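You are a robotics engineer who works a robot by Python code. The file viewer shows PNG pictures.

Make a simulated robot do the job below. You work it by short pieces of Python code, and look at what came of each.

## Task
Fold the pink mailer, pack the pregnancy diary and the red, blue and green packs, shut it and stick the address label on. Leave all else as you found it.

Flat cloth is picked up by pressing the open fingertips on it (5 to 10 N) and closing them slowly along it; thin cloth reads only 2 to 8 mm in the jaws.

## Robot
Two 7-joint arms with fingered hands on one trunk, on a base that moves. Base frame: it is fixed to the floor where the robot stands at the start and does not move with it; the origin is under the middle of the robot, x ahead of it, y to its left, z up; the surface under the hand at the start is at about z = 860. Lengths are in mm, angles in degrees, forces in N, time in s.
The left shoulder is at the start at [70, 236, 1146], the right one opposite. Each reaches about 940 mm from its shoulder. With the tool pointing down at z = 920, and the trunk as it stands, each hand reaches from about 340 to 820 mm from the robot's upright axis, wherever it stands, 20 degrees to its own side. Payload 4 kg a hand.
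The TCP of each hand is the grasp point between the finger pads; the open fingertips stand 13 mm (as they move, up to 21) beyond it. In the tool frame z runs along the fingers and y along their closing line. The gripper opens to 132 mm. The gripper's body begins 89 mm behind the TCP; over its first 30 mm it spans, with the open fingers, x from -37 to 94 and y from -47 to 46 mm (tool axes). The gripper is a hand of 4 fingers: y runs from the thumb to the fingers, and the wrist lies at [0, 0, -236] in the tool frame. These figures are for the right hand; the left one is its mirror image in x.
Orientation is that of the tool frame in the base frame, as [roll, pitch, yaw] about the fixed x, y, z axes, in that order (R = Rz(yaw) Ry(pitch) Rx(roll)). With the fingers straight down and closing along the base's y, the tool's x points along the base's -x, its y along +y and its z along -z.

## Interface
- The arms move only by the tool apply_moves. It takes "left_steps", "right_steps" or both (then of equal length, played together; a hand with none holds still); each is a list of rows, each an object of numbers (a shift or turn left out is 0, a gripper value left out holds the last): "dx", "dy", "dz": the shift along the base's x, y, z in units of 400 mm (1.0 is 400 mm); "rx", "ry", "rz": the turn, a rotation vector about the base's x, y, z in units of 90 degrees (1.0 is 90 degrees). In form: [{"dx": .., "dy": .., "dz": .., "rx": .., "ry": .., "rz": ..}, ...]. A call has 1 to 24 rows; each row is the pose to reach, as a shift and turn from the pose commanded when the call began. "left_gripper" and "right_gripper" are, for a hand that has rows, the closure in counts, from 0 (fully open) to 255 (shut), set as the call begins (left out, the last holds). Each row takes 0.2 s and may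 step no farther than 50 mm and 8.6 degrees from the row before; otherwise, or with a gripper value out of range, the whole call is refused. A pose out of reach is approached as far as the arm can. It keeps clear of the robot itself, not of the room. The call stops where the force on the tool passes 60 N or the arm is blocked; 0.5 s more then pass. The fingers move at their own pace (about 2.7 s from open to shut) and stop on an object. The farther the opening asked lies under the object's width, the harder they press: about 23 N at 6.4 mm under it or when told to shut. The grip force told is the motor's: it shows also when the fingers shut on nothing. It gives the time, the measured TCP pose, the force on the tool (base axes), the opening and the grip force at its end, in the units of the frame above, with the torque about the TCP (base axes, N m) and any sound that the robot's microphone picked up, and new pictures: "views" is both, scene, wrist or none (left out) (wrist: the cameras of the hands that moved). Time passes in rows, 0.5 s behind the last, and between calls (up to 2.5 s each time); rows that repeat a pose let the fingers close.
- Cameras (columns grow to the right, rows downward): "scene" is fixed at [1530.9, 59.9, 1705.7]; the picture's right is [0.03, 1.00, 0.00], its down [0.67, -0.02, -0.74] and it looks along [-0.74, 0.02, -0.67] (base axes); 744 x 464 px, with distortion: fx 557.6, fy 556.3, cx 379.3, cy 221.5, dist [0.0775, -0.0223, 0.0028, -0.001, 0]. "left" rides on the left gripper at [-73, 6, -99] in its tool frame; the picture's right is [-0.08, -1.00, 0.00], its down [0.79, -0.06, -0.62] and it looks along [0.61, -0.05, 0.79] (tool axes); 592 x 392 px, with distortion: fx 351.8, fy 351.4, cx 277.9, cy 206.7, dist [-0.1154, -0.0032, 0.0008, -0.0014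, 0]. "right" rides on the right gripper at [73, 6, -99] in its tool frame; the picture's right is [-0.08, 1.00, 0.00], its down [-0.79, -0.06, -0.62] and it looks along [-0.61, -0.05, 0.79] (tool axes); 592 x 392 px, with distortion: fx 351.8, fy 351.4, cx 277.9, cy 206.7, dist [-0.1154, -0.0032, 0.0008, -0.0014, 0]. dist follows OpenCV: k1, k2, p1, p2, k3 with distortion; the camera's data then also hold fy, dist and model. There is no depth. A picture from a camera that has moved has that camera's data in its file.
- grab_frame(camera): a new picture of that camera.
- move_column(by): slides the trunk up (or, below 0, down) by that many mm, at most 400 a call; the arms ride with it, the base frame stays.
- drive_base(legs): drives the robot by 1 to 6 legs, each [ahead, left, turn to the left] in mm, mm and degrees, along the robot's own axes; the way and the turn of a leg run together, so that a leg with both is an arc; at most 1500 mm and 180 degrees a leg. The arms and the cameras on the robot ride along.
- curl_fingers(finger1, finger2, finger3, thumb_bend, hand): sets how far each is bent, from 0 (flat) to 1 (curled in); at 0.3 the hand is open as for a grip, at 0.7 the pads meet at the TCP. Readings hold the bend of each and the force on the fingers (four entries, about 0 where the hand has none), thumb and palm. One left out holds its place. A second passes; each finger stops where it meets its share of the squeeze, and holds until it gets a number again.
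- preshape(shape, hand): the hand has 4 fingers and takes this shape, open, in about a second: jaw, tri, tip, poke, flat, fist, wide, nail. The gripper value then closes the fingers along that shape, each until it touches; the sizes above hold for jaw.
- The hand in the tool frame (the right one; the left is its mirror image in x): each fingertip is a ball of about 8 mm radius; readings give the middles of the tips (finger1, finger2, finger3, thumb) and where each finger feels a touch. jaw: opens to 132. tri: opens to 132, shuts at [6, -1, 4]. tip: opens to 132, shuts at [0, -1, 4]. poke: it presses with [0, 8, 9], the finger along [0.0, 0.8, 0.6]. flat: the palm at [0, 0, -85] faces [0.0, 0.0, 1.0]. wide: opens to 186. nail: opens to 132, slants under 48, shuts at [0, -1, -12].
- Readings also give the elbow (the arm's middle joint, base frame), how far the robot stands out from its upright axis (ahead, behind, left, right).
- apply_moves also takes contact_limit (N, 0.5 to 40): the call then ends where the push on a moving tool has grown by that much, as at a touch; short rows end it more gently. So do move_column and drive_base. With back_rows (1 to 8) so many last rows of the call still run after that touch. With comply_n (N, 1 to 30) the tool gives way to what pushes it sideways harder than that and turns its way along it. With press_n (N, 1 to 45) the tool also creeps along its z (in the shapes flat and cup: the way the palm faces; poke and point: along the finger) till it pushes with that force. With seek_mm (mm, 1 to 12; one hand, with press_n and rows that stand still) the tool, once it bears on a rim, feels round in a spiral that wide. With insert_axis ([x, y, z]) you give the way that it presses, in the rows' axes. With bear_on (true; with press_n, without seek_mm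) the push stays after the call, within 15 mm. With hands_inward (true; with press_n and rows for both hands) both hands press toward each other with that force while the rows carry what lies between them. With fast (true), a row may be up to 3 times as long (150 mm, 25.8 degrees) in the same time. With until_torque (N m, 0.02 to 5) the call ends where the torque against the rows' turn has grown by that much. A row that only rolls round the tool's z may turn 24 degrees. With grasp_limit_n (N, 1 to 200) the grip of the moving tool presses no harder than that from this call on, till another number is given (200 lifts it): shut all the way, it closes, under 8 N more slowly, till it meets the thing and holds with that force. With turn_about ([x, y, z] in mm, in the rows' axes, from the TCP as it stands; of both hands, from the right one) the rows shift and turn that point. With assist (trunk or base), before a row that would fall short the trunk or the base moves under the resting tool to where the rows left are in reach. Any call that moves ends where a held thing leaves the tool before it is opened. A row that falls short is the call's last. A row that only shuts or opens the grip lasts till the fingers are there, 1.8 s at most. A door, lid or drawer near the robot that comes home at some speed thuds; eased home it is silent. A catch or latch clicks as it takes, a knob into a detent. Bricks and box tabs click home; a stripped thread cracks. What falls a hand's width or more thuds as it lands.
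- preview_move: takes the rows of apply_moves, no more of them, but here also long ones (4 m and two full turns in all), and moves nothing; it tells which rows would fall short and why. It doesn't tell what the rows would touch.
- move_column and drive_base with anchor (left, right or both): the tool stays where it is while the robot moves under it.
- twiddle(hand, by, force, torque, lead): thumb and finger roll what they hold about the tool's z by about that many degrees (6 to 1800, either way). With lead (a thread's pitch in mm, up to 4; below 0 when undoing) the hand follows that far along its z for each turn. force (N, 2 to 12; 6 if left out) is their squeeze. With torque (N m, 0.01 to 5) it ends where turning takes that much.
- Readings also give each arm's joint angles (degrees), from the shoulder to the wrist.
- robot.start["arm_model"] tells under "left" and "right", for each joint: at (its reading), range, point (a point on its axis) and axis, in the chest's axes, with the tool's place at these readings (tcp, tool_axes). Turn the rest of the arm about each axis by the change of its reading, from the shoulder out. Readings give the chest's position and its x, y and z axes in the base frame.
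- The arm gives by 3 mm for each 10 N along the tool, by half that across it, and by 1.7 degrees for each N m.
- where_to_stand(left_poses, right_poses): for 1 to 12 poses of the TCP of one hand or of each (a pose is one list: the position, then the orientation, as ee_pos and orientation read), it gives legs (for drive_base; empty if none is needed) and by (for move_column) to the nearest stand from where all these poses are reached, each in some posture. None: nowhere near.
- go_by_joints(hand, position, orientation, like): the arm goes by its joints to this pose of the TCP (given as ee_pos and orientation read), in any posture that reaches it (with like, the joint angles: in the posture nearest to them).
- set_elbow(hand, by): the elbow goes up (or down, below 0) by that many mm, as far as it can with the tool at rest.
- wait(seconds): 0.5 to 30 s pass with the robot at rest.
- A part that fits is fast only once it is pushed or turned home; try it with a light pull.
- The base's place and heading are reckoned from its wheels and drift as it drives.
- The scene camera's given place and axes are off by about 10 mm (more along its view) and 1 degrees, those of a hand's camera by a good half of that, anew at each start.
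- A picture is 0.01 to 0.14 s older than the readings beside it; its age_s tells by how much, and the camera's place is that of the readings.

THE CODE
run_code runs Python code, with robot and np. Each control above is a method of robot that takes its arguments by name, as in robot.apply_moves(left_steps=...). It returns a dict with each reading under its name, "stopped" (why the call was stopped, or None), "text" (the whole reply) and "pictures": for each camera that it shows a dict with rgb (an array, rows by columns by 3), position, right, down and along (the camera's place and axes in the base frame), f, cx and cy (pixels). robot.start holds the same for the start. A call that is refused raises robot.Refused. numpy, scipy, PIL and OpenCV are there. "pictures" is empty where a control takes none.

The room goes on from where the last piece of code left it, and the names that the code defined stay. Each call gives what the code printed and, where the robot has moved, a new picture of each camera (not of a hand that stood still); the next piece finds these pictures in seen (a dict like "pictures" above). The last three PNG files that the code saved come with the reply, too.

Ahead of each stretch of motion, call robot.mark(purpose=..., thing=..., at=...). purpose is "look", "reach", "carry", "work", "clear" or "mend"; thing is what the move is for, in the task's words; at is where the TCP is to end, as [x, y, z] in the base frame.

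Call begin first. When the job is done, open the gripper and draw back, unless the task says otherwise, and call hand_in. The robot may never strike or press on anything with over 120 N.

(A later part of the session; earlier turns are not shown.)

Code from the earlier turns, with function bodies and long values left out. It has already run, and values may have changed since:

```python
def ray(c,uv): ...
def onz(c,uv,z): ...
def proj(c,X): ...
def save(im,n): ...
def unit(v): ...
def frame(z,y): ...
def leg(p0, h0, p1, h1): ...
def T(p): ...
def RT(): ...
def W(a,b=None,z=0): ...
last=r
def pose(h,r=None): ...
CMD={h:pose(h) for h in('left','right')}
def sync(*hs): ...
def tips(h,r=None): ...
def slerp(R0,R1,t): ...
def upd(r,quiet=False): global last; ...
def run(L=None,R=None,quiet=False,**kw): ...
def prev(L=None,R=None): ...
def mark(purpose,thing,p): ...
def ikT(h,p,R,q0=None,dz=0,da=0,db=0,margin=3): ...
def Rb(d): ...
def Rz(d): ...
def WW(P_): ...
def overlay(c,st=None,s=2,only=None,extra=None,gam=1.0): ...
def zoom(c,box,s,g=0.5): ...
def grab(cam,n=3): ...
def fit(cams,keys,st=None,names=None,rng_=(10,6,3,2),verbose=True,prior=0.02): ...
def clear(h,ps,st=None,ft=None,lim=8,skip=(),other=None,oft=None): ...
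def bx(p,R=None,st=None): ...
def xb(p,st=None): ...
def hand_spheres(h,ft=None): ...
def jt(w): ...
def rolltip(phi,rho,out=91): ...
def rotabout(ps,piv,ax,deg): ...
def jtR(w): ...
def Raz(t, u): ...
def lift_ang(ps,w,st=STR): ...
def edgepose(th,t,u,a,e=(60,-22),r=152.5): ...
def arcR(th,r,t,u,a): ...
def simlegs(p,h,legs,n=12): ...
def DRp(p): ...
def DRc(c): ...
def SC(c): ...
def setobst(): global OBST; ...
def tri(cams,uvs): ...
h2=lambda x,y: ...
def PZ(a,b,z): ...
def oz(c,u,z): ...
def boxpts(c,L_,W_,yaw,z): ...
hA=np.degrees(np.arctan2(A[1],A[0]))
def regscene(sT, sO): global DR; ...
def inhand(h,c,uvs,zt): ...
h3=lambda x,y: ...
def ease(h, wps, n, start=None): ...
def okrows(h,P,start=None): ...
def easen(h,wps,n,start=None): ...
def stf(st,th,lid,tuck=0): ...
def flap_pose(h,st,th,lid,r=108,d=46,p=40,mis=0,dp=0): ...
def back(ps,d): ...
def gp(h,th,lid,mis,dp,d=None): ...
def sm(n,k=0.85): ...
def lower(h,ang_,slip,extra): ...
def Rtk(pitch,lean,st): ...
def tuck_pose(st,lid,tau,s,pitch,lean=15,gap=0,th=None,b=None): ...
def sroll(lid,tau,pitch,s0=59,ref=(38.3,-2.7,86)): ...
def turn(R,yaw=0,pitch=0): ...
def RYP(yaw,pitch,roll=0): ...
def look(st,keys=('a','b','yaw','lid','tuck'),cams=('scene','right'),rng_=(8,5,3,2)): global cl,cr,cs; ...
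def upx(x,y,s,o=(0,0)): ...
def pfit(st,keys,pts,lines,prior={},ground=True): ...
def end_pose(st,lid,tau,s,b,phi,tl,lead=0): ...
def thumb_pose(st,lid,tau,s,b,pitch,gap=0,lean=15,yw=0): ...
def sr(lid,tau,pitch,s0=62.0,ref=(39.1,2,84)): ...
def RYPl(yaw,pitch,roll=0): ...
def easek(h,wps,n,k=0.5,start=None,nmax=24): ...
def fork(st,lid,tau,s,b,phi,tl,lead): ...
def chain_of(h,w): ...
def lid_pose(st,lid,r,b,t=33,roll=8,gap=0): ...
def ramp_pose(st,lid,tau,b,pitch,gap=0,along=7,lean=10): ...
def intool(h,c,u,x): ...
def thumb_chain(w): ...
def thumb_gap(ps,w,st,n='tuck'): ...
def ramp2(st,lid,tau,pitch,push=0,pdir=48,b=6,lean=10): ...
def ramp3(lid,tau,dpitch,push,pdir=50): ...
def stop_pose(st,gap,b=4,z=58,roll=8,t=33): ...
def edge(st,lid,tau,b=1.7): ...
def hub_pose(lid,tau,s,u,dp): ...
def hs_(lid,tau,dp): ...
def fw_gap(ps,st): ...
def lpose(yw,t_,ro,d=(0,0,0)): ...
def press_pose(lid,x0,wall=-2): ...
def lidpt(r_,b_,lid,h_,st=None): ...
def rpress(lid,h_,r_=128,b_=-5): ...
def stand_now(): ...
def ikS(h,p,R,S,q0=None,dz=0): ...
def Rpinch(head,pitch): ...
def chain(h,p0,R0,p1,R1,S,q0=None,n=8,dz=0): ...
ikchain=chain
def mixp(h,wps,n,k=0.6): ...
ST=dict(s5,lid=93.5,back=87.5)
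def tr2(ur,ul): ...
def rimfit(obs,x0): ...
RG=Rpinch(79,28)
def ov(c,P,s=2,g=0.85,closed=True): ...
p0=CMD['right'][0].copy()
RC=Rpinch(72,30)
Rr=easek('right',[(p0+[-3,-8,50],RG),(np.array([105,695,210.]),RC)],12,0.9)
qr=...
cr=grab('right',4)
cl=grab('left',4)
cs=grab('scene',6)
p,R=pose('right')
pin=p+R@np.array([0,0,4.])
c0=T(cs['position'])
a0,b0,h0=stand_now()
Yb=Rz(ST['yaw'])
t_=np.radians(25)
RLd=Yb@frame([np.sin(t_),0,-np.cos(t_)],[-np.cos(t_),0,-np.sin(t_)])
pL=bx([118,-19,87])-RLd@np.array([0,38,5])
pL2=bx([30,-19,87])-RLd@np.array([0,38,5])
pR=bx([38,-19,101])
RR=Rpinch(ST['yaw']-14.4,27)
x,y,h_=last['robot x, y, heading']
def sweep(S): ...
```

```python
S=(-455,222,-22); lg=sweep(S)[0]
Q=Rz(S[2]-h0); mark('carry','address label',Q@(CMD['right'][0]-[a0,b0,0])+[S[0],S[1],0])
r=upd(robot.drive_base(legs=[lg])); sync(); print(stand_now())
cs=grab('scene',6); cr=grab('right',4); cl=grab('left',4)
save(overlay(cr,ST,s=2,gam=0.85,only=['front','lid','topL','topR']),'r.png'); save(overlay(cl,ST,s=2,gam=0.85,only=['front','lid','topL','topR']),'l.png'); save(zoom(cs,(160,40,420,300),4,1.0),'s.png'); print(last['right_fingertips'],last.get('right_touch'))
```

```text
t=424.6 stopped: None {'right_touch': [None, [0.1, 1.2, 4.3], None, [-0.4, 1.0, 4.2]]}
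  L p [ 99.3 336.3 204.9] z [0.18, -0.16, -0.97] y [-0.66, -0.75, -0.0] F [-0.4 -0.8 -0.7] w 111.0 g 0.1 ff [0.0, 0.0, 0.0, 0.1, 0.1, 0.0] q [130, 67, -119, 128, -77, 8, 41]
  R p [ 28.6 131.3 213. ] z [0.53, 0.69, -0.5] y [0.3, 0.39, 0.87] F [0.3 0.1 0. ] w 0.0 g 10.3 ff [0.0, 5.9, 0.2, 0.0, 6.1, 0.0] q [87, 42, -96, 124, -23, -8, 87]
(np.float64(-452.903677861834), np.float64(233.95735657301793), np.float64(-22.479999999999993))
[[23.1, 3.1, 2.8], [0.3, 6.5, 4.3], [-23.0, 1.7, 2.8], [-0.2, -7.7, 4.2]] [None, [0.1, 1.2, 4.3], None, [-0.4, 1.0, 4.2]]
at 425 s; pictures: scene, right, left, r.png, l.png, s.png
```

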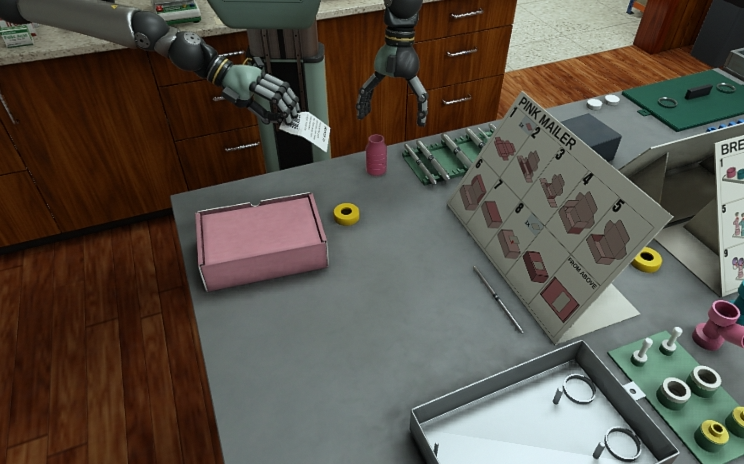

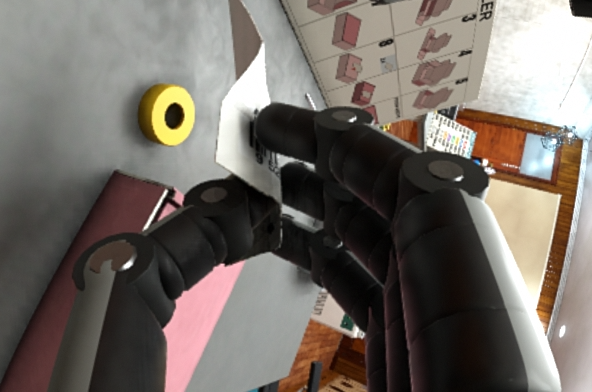

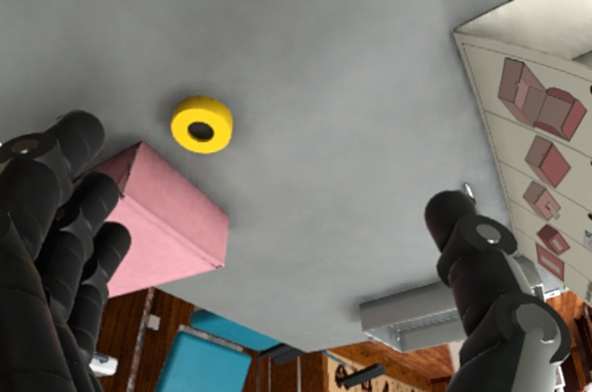

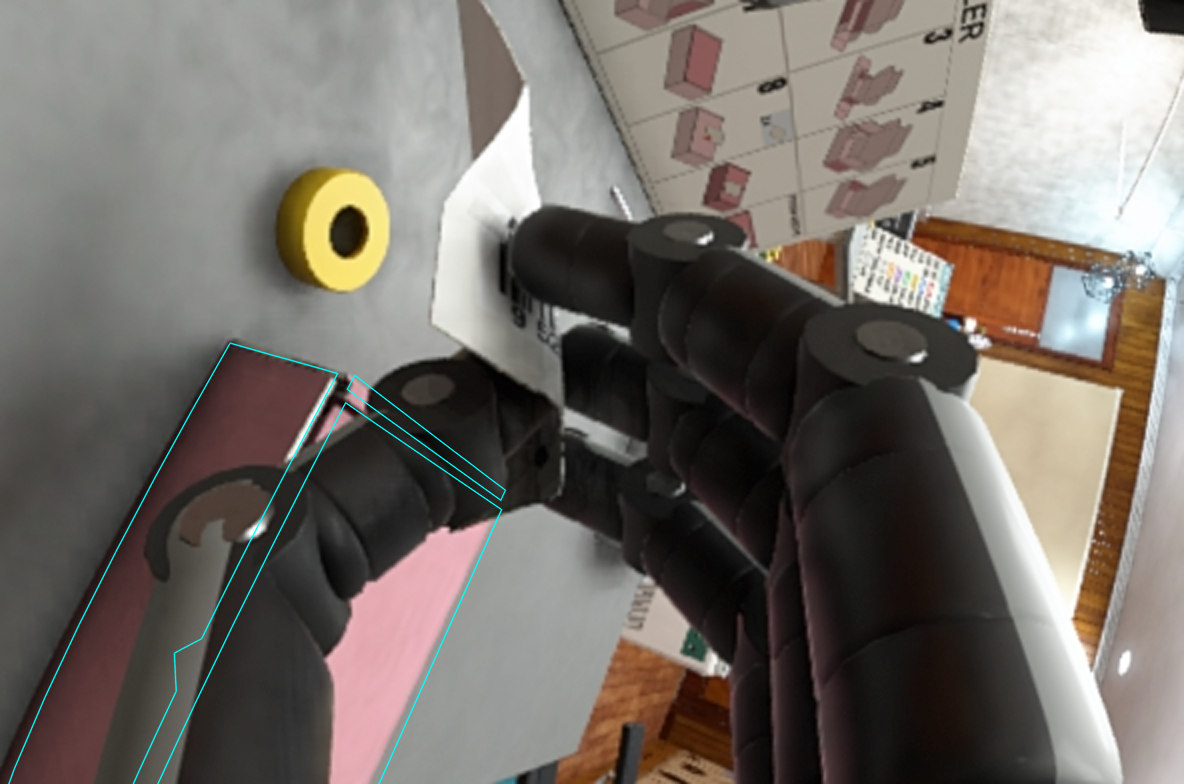

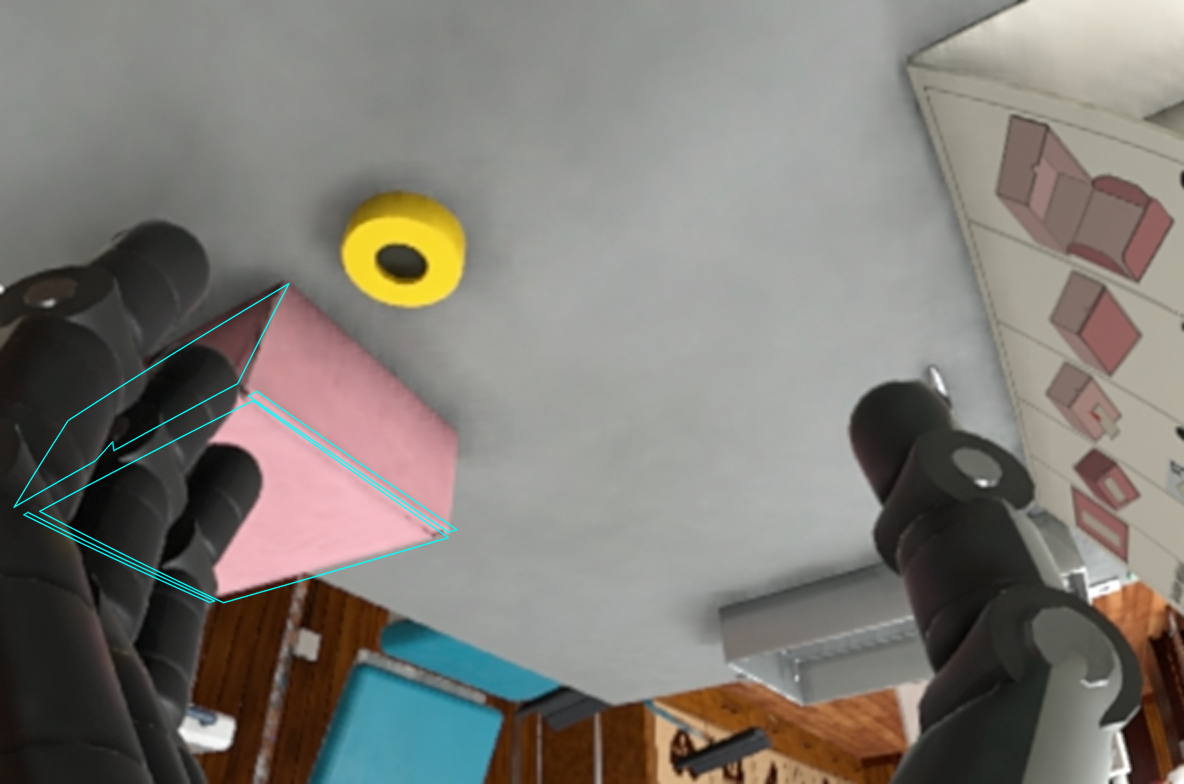

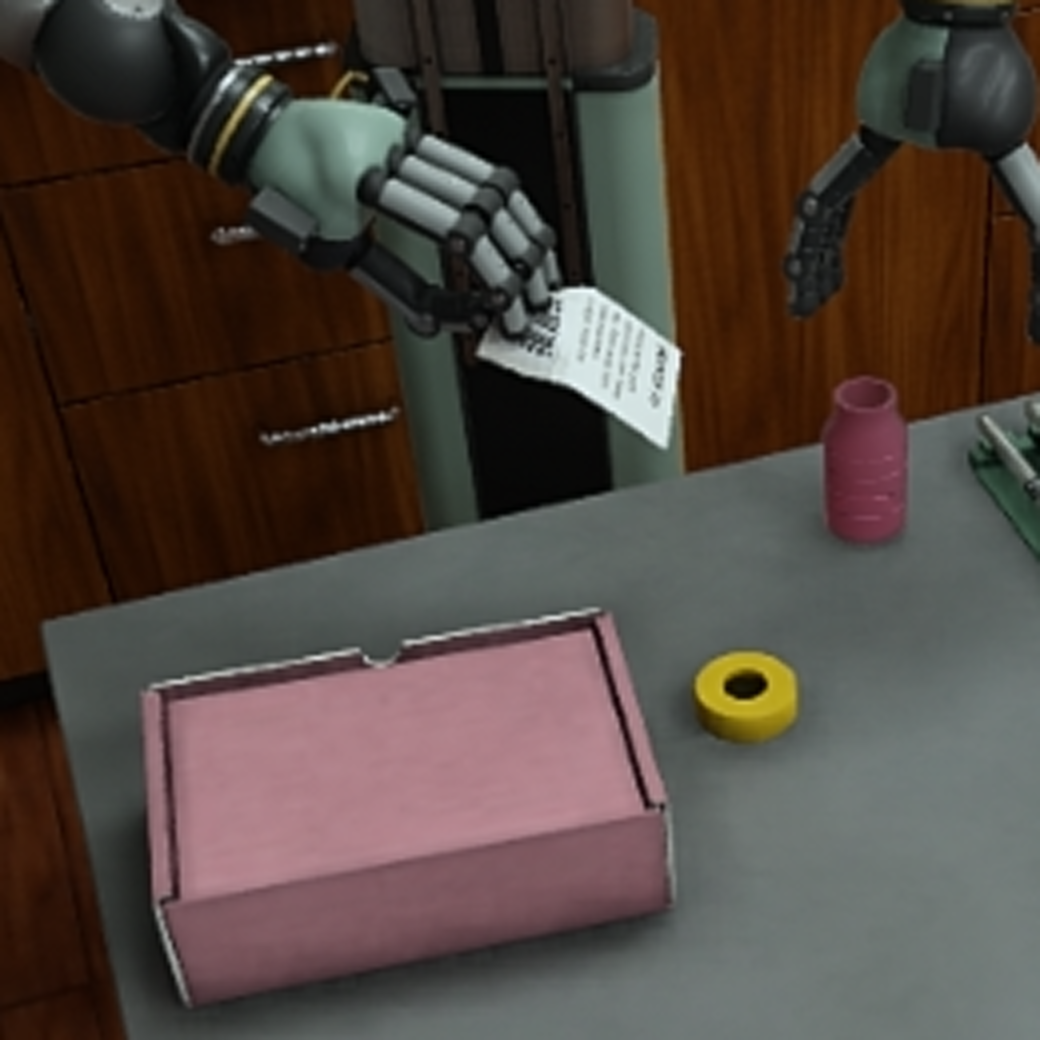

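```python
nm=['front','back','lid','outL','outR','topL','topR']
sH=fit([cr,cl],['a','b','yaw'],ST,names=nm,rng_=(6,4,2))
sS=fit([cs],['a','b','yaw'],ST,names=nm,rng_=(3,2))
save(np.vstack([overlay(cr,sH,s=2,gam=0.85,only=['front','lid','topL','topR'])[300:784,0:700],overlay(cl,sH,s=2,gam=0.85,only=['front','lid','topL','outL'])[200:684,0:700]]),'r.png')
p,R=pose('right'); pin=p+R@np.array([0,0,4.]); c0=T(cs['position'])
def farcorners(cs,uL,uR,pin,dL=104,dR=104):
    c0=T(cs['position']); dl=unit(RT().T@ray(cs,uL)[0]); dr=unit(RT().T@ray(cs,uR)[0]); out=[]
    for d,Lg in((dl,dL),(dr,dR)):
        t0=(pin-c0)@d; q=c0+d*t0; dd=np.sqrt(max(0,Lg**2-np.sum((q-pin)**2))); out.append([c0+d*(t0+s*dd) for s in(-1,1)])
    return out
o=farcorners(cs,upx(682,351,4,(160,40)),upx(667,449,4,(160,40)),pin)
for i in(0,1):
    for j in(0,1): print(i,j,((o[0][i]-p)@R).round(0),((o[1][j]-p)@R).round(0),np.linalg.norm(o[0][i]-o[1][j]).round(0),o[0][i].round(0),o[1][j].round(0))
print('pinch px',((proj(cs,WW(np.vstack([pin,tips('right')])))-[160,40]+0.5)*4).round(0))
```

```text
{'a': 105.2, 'b': 16.7, 'yaw': -8.8} n 251 med 0.38
{'a': 113.0, 'b': 17.2, 'yaw': -7.3} n 338 med 0.51
0 0 [-33.  61.  81.] [-34.   2. 102.] 63.0 [116. 191. 226.] [110. 182. 164.]
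0 1 [-33.  61.  81.] [  2. -28. 104.] 98.0 [116. 191. 226.] [ 74. 193. 137.]
1 0 [ 65. -14.  84.] [-34.   2. 102.] 101.0 [ 17. 223. 159.] [110. 182. 164.]
1 1 [ 65. -14.  84.] [  2. -28. 104.] 68.0 [ 17. 223. 159.] [ 74. 193. 137.]
pinch px [[527. 315.]
 [542. 288.]
 [532. 307.]
 [510. 335.]
 [521. 326.]]
at 425 s; pictures: r.png
```

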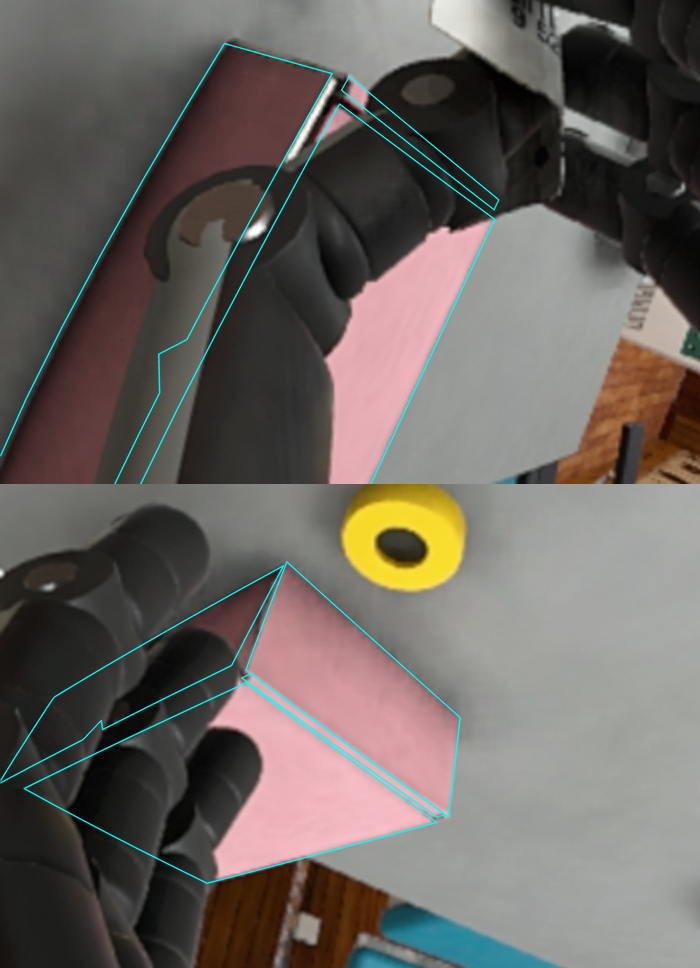

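```python
regscene(sS,sH); ST=dict(sH); STL=dict(sH); cs=grab('scene',6)
o=farcorners(cs,upx(682,351,4,(160,40)),upx(667,449,4,(160,40)),pin)
FC=np.array([(o[0][1]-p)@R,(o[1][1]-p)@R]); print(FC.round(0),np.linalg.norm(FC[0]-FC[1]))
print('pinch px',((proj(cs,WW(tips('right')))-[160,40]+0.5)*4).round(0).tolist())
Yb=Rz(ST['yaw']); t_=np.radians(25); RLd=Yb@frame([np.sin(t_),0,-np.cos(t_)],[-np.cos(t_),0,-np.sin(t_)])
FL2=np.array([0,38,5.])
RH=Rpinch(ST['yaw']-17,25); mid=RH@FC.mean(0); PH=bx([137,-19,0])-mid; PH[2]=78+18-(FC@RH.T)[:,2].min(); print(xb(PH),xb(PH+FC@RH.T))
LH=(bx([165,35,150])-RLd@FL2,RLd)
pl,Rl=CMD['left']
Rr=easek('right',[(np.array([110,55,200.]),slerp(R,RH,0.55)),(PH,RH)],18,0.8)
L=easek('left',[(np.array([215,200,205.]),slerp(Rl,RLd,0.5)),LH],len(Rr),0.8)
n=max(len(L),len(Rr)); L+=[L[-1]]*(n-len(L)); Rr+=[Rr[-1]]*(n-len(Rr)); ql=qr=None
for i in list(range(0,n,2))+[n-1]:
    ql,e1,_,ptl=ikT('left',*L[i],q0=ql); qr,e2,_,ptr=ikT('right',*Rr[i],q0=qr)
    nm_,C_,r_=hand_spheres('left',jt(60)); X=L[i][0]+C_@L[i][1].T; lab=Rr[i][0]+np.vstack([FC,FC*0.5])@Rr[i][1].T
    print(i,np.round(ql).astype(int).tolist(),round(e1,1),np.round(qr).astype(int).tolist(),round(e2,1),'lowest',lab[:,2].min().round(0),'label-left',(np.linalg.norm(X[:,None]-lab[None],axis=2)-r_[:,None]).min().round(0),clear('left',L[i],ST,ft=jt(80),lim=25,other=Rr[i]),'|',clear('right',Rr[i],ST,lim=20))
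r_=prev(L=L,R=Rr)
```

```text
[[ 65. -12.  84.]
 [  7. -31. 103.]] 64.04634806466841
pinch px [[541.0, 292.0], [532.0, 312.0], [511.0, 340.0], [521.0, 331.0]]
[ 53.9 -31.1 167.4] [[141.1  10.2 120.9]
 [132.9 -48.2  96. ]]
0 [129, 66, -119, 126, -76, 7, 40] 0.1 [87, 42, -96, 123, -23, -9, 87] 0.0 lowest 135.0 label-left 92.0  | 
2 [128, 62, -119, 124, -75, 7, 38] 0.0 [86, 42, -96, 124, -23, -13, 89] 0.0 lowest 134.0 label-left 86.0  | 
4 [126, 55, -119, 119, -73, 6, 33] 0.0 [85, 42, -96, 125, -22, -21, 92] 0.0 lowest 132.0 label-left 76.0  | 
6 [123, 45, -119, 109, -70, 6, 24] 0.1 [84, 40, -97, 125, -22, -34, 98] 0.0 lowest 130.0 label-left 62.0  | 
8 [119, 33, -120, 96, -67, 6, 12] 0.1 [83, 35, -96, 123, -26, -50, 108] 0.0 lowest 126.0 label-left 48.0  | 
10 [115, 21, -122, 82, -64, 7, 1] 0.1 [79, 30, -92, 118, -36, -65, 120] 0.0 lowest 116.0 label-left 35.0  | 
12 [112, 11, -124, 69, -62, 9, -9] 0.1 [71, 24, -83, 112, -49, -76, 129] 0.0 lowest 106.0 label-left 30.0  | 
14 [109, 4, -127, 58, -60, 12, -15] 0.1 [66, 21, -77, 107, -52, -83, 130] 0.0 lowest 100.0 label-left 28.0  | 
16 [108, 1, -129, 53, -59, 14, -18] 0.0 [64, 19, -76, 105, -52, -86, 130] 0.0 lowest 97.0 label-left 27.0  | 
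17 [108, 0, -129, 51, -59, 15, -19] 0.2 [63, 19, -75, 104, -52, -87, 130] 0.1 lowest 96.0 label-left 27.0  | 
every row is in reach
left fingertips at the last pose, as now bent (base frame): [[726.0, -94.0, 998.0], [732.0, -116.0, 999.0], [736.0, -139.0, 1000.0], [844.0, -92.0, 1055.0]]
right fingertips at the last pose, as now bent (base frame): [[664.0, -176.0, 1028.0], [666.0, -199.0, 1031.0], [660.0, -222.0, 1026.0], [659.0, -199.0, 1019.0]]
at 425 s; pictures: scene
```

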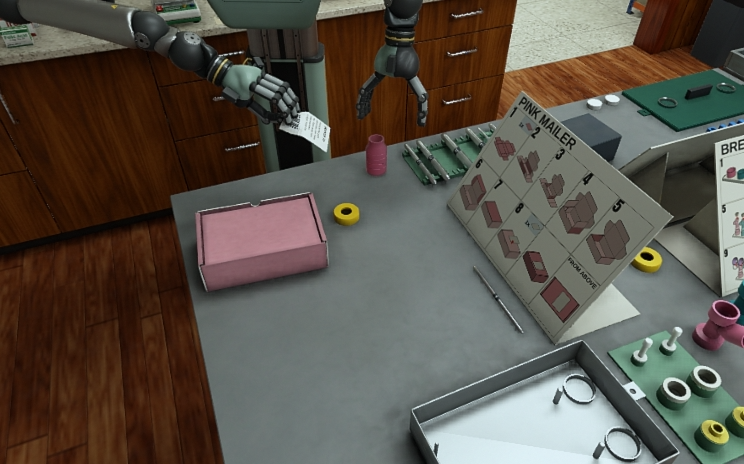

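```python
LH=(bx([168,42,152])-RLd@FL2,RLd)
L=easek('left',[(np.array([215,205,205.]),slerp(Rl,RLd,0.5)),LH],len(Rr),0.8)
mark('carry','address label',PH)
r=run(L=L,R=Rr,left_gripper=139)
cs=grab('scene',6); cr=grab('right',4); cl=grab('left',4)
TG=bx(np.array([0,0,0]))+np.array([[22,18.5,78],[137,18.5,78],[137,-56.5,78],[22,-56.5,78]])@Yb.T
save(ov(cr,TG),'r.png'); save(ov(cl,TG),'l.png'); save(ov(cs,TG,s=5,g=1.0)[90*5:300*5,160*5:380*5],'s.png'); print(last['right_fingertips'],last.get('right_touch'),last['left_fingertips'])
```

```text
t=429.3 stopped: None {'right_touch': [None, [0.2, 1.3, 3.5], None, [-0.2, 1.1, 3.5]], "left joints allow a turn about the tool's z of": [160.0, -360.0], "right joints allow a turn about the tool's z of": [160.0, -330.0]}
  L p [309.1  26.7 172.7] z [0.42, -0.07, -0.91] y [-0.9, 0.14, -0.42] F [ 0.1  0.4 -0.4] w 59.8 g 0.1 ff [0.0, 0.0, 0.0, 0.1, 0.1, 0.0] q [107, 2, -126, 52, -61, 12, -22]
  R p [153.8 -22.  166.4] z [0.82, -0.39, -0.43] y [0.38, -0.18, 0.9] F [ 0.4  0.5 -0.1] w 0.0 g 10.9 ff [0.1, 5.7, 0.1, 0.0, 6.2, 0.0] q [63, 19, -75, 105, -51, -87, 128]
[[23.1, 3.1, 2.8], [0.3, 6.5, 4.3], [-23.0, 1.7, 2.8], [-0.2, -7.7, 4.2]] [None, [0.2, 1.3, 3.5], None, [-0.2, 1.1, 3.5]] [[-22.4, 37.6, 4.5], [0.3, 38.2, 4.4], [22.3, 38.9, 5.3], [0.0, -40.5, 3.1]]
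at 429 s; pictures: scene, right, left, r.png, l.png, s.png
```

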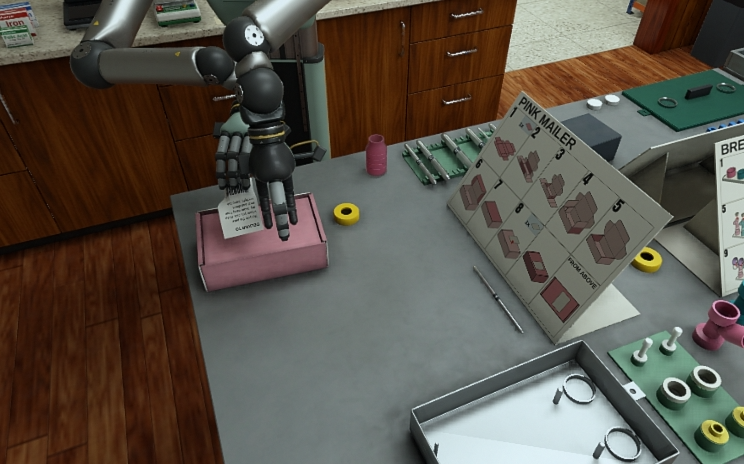

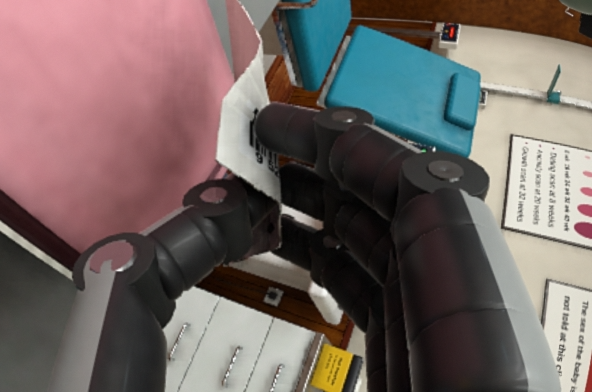

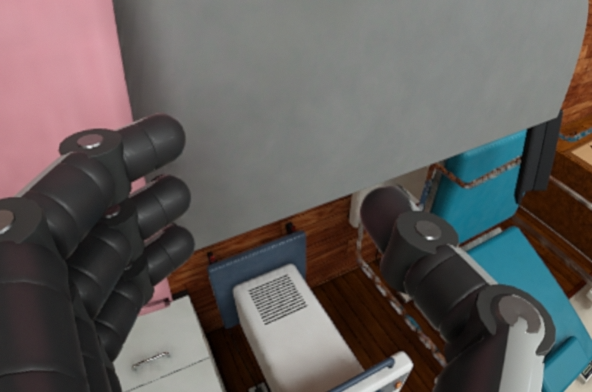

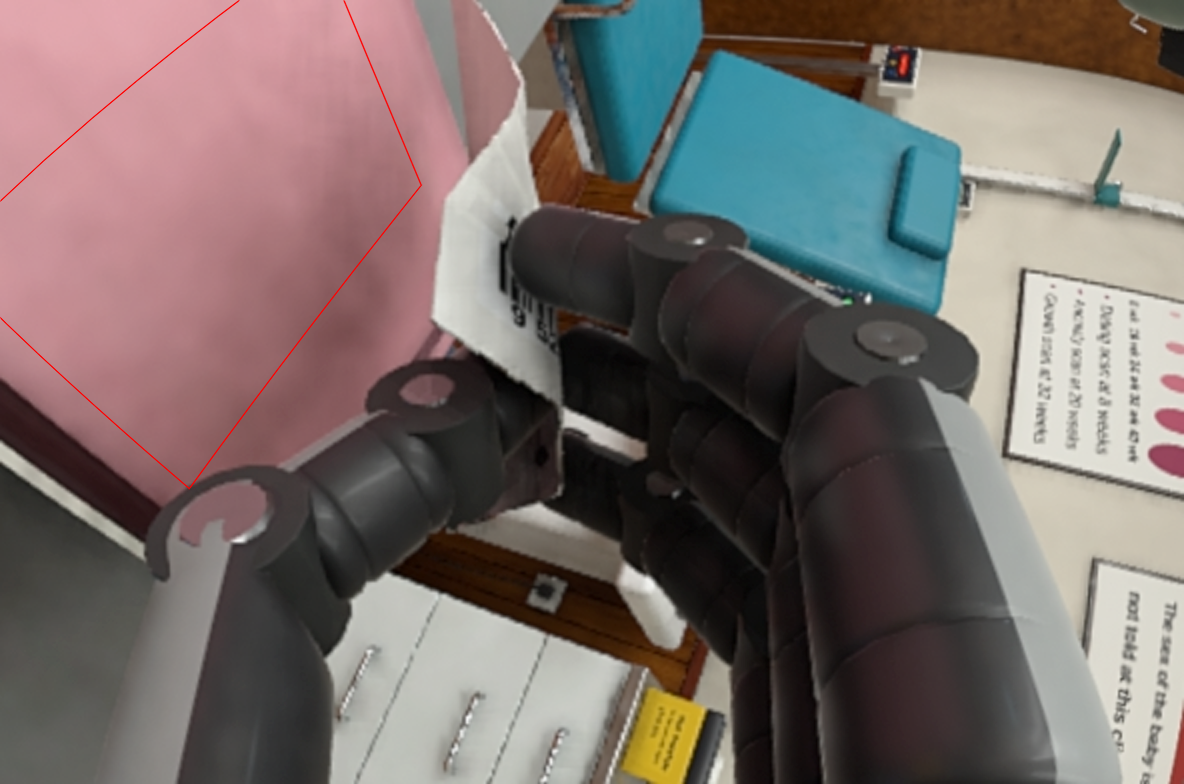

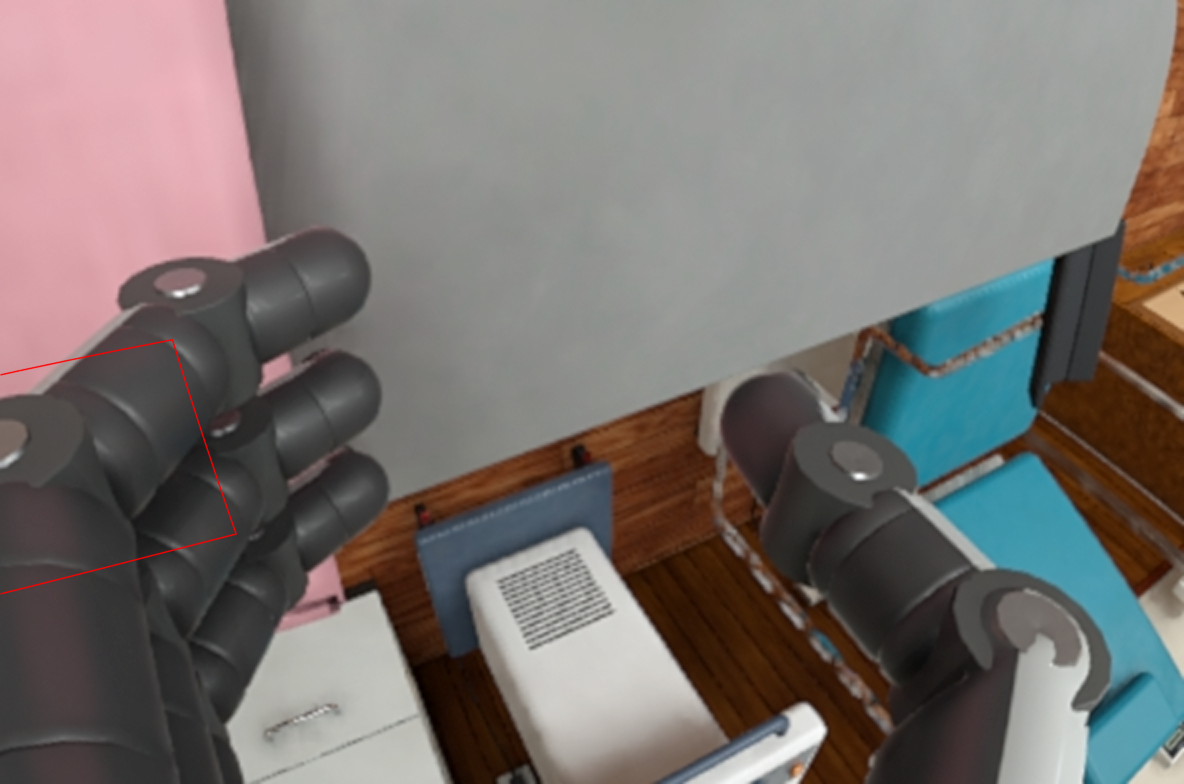

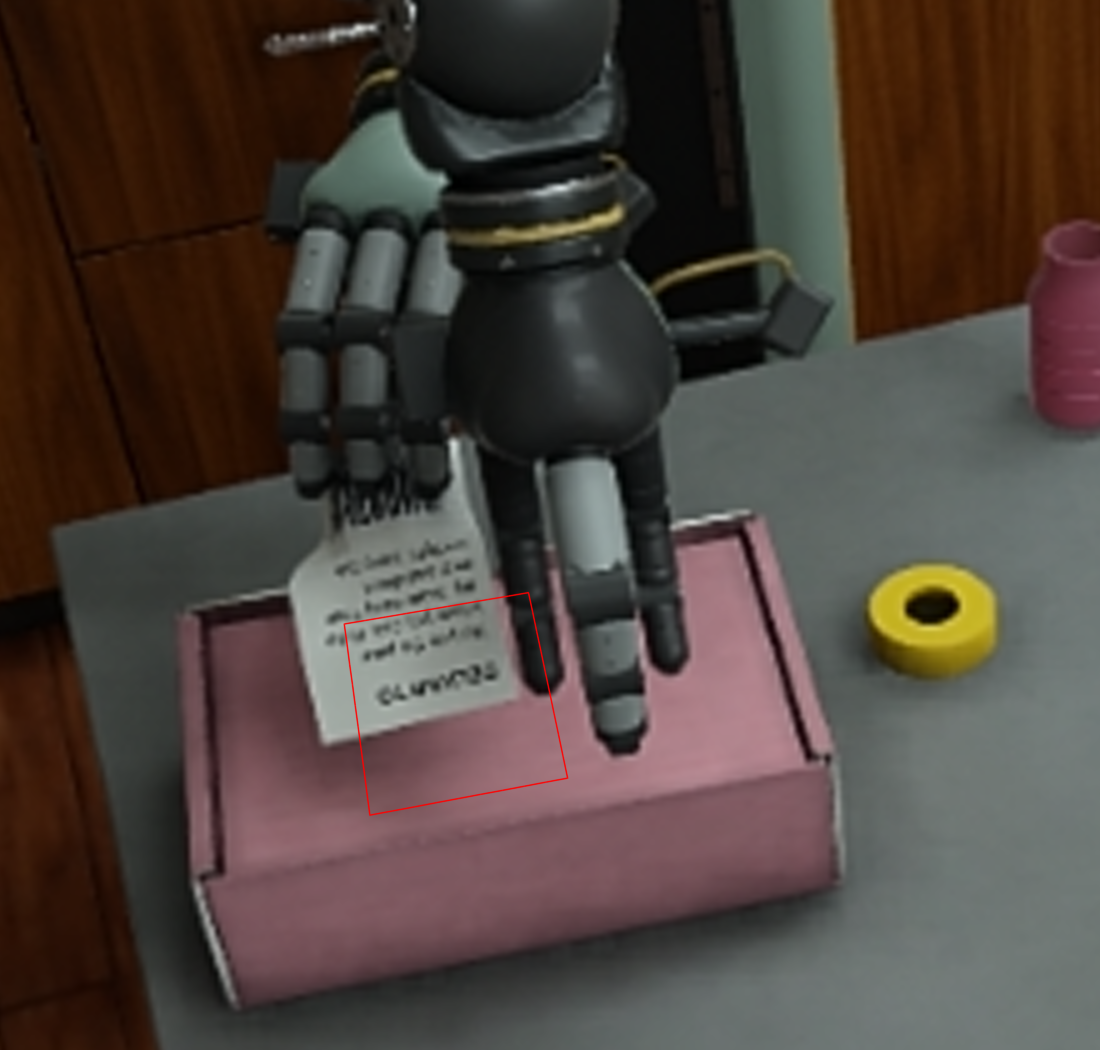

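```python
p1,R1=pose('right'); c0=T(cs['position'])
def tri_tool(obs):
    A_=np.zeros((3,3)); b_=np.zeros(3); rs=[]
    for (pp,RR_),u in obs:
        o=(c0-pp)@RR_; d=unit(RT().T@ray(cs,u)[0])@RR_; M=np.eye(3)-np.outer(d,d); A_+=M; b_+=M@o; rs.append((M,o))
    x=np.linalg.solve(A_,b_); return x,[round(float(np.linalg.norm(M@(x-o))),1) for M,o in rs]
fl=tri_tool([((p,R),upx(682,351,4,(160,40))),((p1,R1),upx(517,700,5,(160,90)))]); fr=tri_tool([((p,R),upx(667,449,4,(160,40))),((p1,R1),upx(326,745,5,(160,90)))])
nr=tri_tool([((p,R),upx(476,354,4,(160,40))),((p1,R1),upx(335,490,5,(160,90)))])
print(fl,fr,np.linalg.norm(fl[0]-fr[0]))
FC=np.array([fl[0],fr[0]]); print(xb(p1+FC@R1.T).round(1),xb(p1).round(1),np.linalg.norm(FC-[0,0,4],axis=1))
print('tips px',((proj(cs,WW(np.vstack([tips('right'),tips('left')])))-[160,90]+0.5)*5).round(0).tolist())
```

```text
(array([58.7, -6.8, 83.2]), [0.8, 0.8]) (array([-12.4, -14.4, 100.3]), [1.5, 1.5]) 73.52239575903789
[[140.2   4.4 124.7]
 [131.4 -67.2 110.7]] [ 54.  -30.7 166.4] [98.8 98.2]
tips px [[439.0, 498.0], [377.0, 496.0], [319.0, 497.0], [384.0, 512.0], [680.0, 667.0], [618.0, 677.0], [558.0, 690.0], [640.0, 738.0]]
at 429 s; pictures: none, as the robot has not moved
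```

```python
def Rlay(pt): return Yb@Rb(pt)@Rpinch(-14.5,0)
def lay(pa,h,pt=25,b_=-19):
    R_=Rlay(pt); return bx([pa,b_,78+h])-R_@np.array([0,0,4.]),R_
for ps in(lay(58,60),lay(58,50)): print(xb(ps[0]+FC@ps[1].T).round(1).tolist())
wps=[lay(57,56),lay(51,43),lay(45.5,32),lay(42,23.5)]
Rr=easek('right',wps,14,0.6); qr=None
for ps in Rr[::3]+Rr[-1:]:
    qr,e,_,pt=ikT('right',*ps,q0=qr); print(xb(ps[0]).round(0),np.round(qr).astype(int).tolist(),round(e,1),clear('right',ps,ST,lim=12,other=CMD['left']))
ps=Rr[-1]; print('knuckle',xb(ps[0]+np.array([[0,-47,-45],[0,-46,-36],[0,-52,-55],[0,-25,-14],[0,-12,14]])@ps[1].T).round(0).tolist())
```

```text
[[137.9, 18.0, 93.2], [133.6, -55.1, 86.8]]
[[137.9, 18.0, 83.2], [133.6, -55.1, 76.8]]
[ 54. -30. 166.] [63, 19, -76, 104, -51, -87, 128] 0.1 
[ 54. -26. 155.] [66, 19, -81, 103, -50, -86, 129] 0.0 
[ 53. -18. 136.] [70, 17, -88, 102, -49, -85, 131] 0.0 
[ 44. -18. 116.] [71, 17, -93, 102, -46, -85, 134] 0.0 front/thumb:6.5 lid/thumb:9.6 tuck/thumb:9.6
[ 39. -18. 105.] [71, 17, -96, 102, -45, -85, 135] 0.0 front/thumb:-4.5 lid/thumb:-0.5 tuck/thumb:-0.5 lid/thumb.tip:11.5
[ 38. -18. 103.] [71, 17, -97, 102, -45, -85, 135] 0.0 front/thumb:-6.3 lid/thumb:-2.0 tuck/thumb:-2.0 lid/thumb.tip:9.6
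knuckle [[-21.0, -7.0, 79.0], [-13.0, -9.0, 76.0], [-32.0, -4.0, 79.0], [16.0, -14.0, 86.0], [46.0, -22.0, 87.0]]
at 429 s; pictures: none, as the robot has not moved
```

```python
wps=[lay(60,56),lay(53,43),lay(47,33),lay(43.5,28)]
Rr=easek('right',wps,14,0.6)
mark('carry','address label: lay it on the lid',Rr[-1][0])
r=run(R=Rr,contact_limit=3)
cs=grab('scene',6); cr=grab('right',4)
TG=bx(np.array([0,0,0]))+np.array([[24.5,18.5,78],[139,18.5,78],[139,-56.5,78],[24.5,-56.5,78]])@Yb.T
save(ov(cr,TG),'r.png'); save(ov(cs,TG,s=6,g=1.0)[130*6:300*6,170*6:350*6],'s.png'); print(last['right_fingertips'],last.get('right_touch'),xb(pose('right')[0]))
```

```text
t=432.9 stopped: None {'right_touch': [None, [-0.6, 1.1, 4.3], None, [0.4, -0.3, 4.4]], "right joints allow a turn about the tool's z of": [190.0, -250.0]}
  L p [309.2  26.8 172.7] z [0.42, -0.07, -0.91] y [-0.9, 0.14, -0.42] F [ 0.6  0.4 -0.6] w 59.8 g 0.1 ff [0.1, 0.0, 0.0, 0.0, 0.1, 0.0] q [107, 2, -126, 52, -61, 12, -22]
  R p [140.4  -7.4 107.5] z [0.83, -0.38, -0.41] y [0.42, -0.07, 0.91] F [-0.2 -0.2  0.5] w 0.0 g 10.0 ff [0.0, 5.6, 0.2, 0.1, 6.1, 0.1] q [71, 18, -95, 102, -44, -85, 133]
[[23.1, 3.1, 2.8], [0.3, 6.5, 4.3], [-23.0, 1.7, 2.8], [-0.2, -7.7, 4.2]] [None, [-0.6, 1.1, 4.3], None, [0.4, -0.3, 4.4]] [ 38.4 -18.4 107.5]
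at 433 s; pictures: scene, right, r.png, s.png
```

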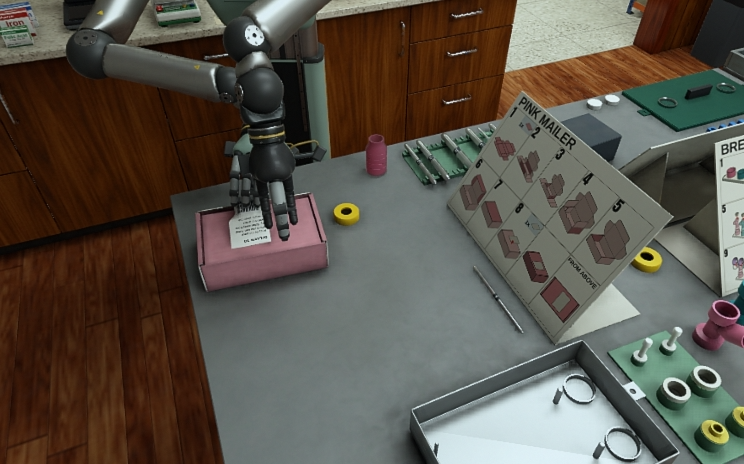

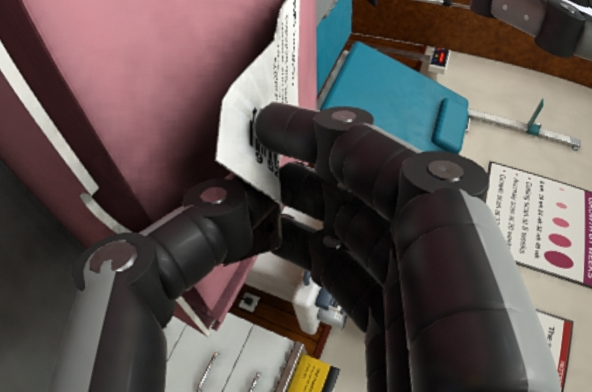

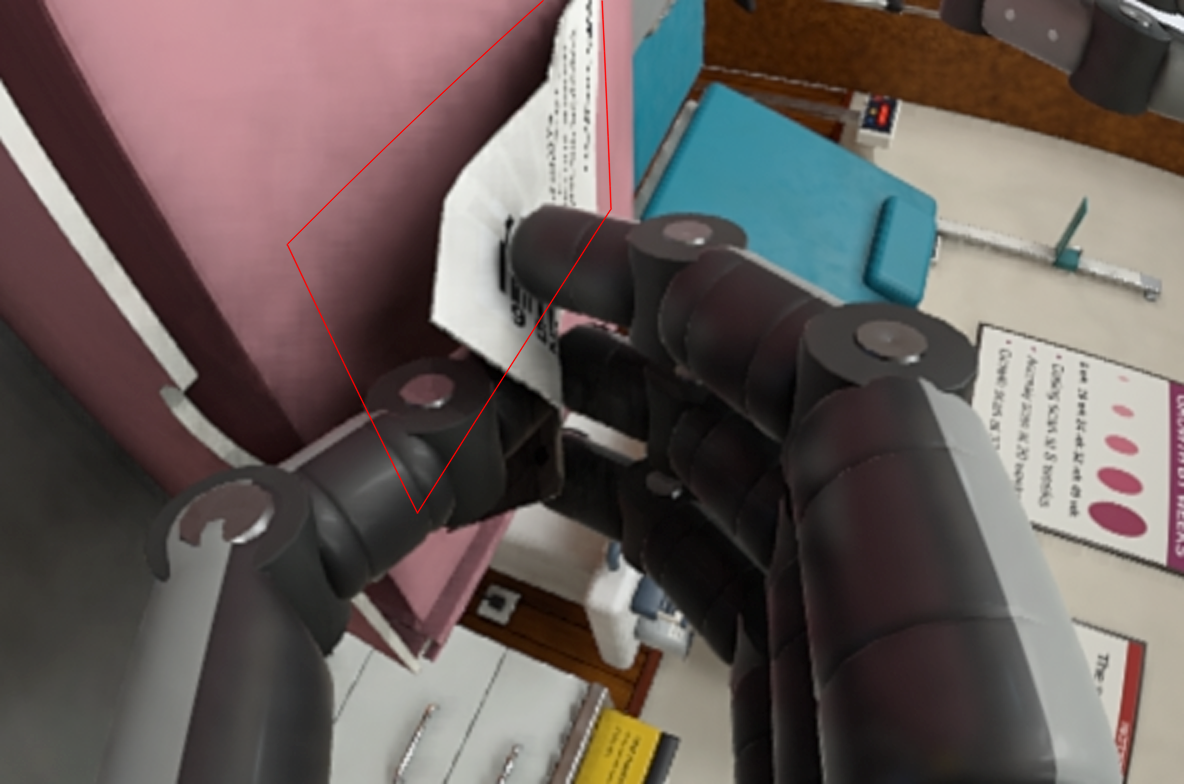

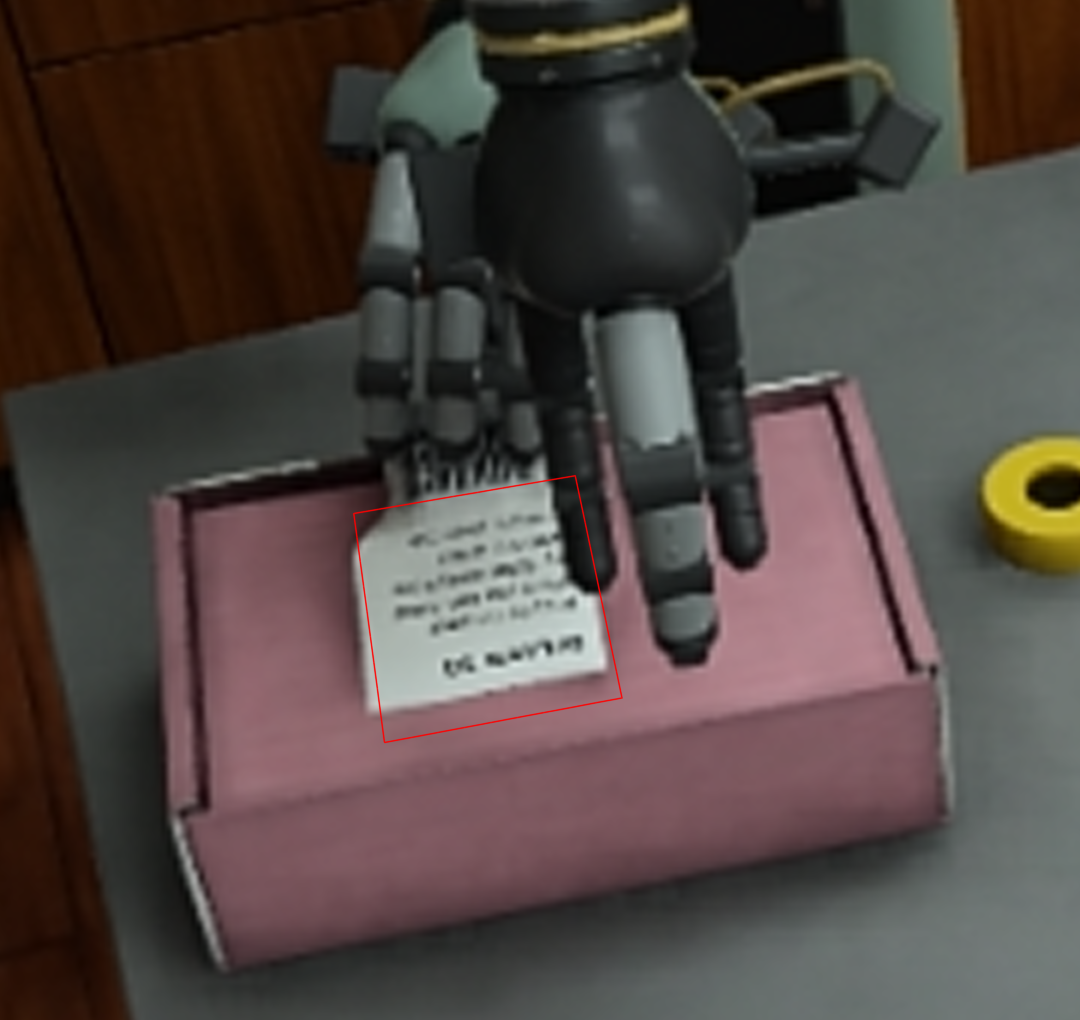

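```python
def onlid(u,z=77.5): return xb(T(onz(cs,upx(*u,6,(170,130)),860+z)[0])).round(1)
for u in[(369,714),(490,692),(606,668),(352,552)]: print(u,onlid(u))
print('lid corners: back',onlid((208,812)),onlid((915,678)),'mid',onlid((560,748)),'front',onlid((190,513)),onlid((828,402)))
save(zoom(cs,(220,205,285,260),16,1.0),'s.png'); save(zoom(cr,(220,0,340,120),8,0.9),'r.png')
```

```text
(369, 714) [124.4 -60.   77.5]
(490, 692) [124.6 -21.9  77.5]
(606, 668) [123.4  15.6  77.5]
(352, 552) [ 44.1 -58.7  77.5]
lid corners: back [ 154.8 -111.2   77.5] [155.  111.7  77.5] mid [156.2  -3.5  77.5] front [   9.3 -109.5   77.5] [  7.5 110.6  77.5]
at 433 s; pictures: s.png, r.png
```

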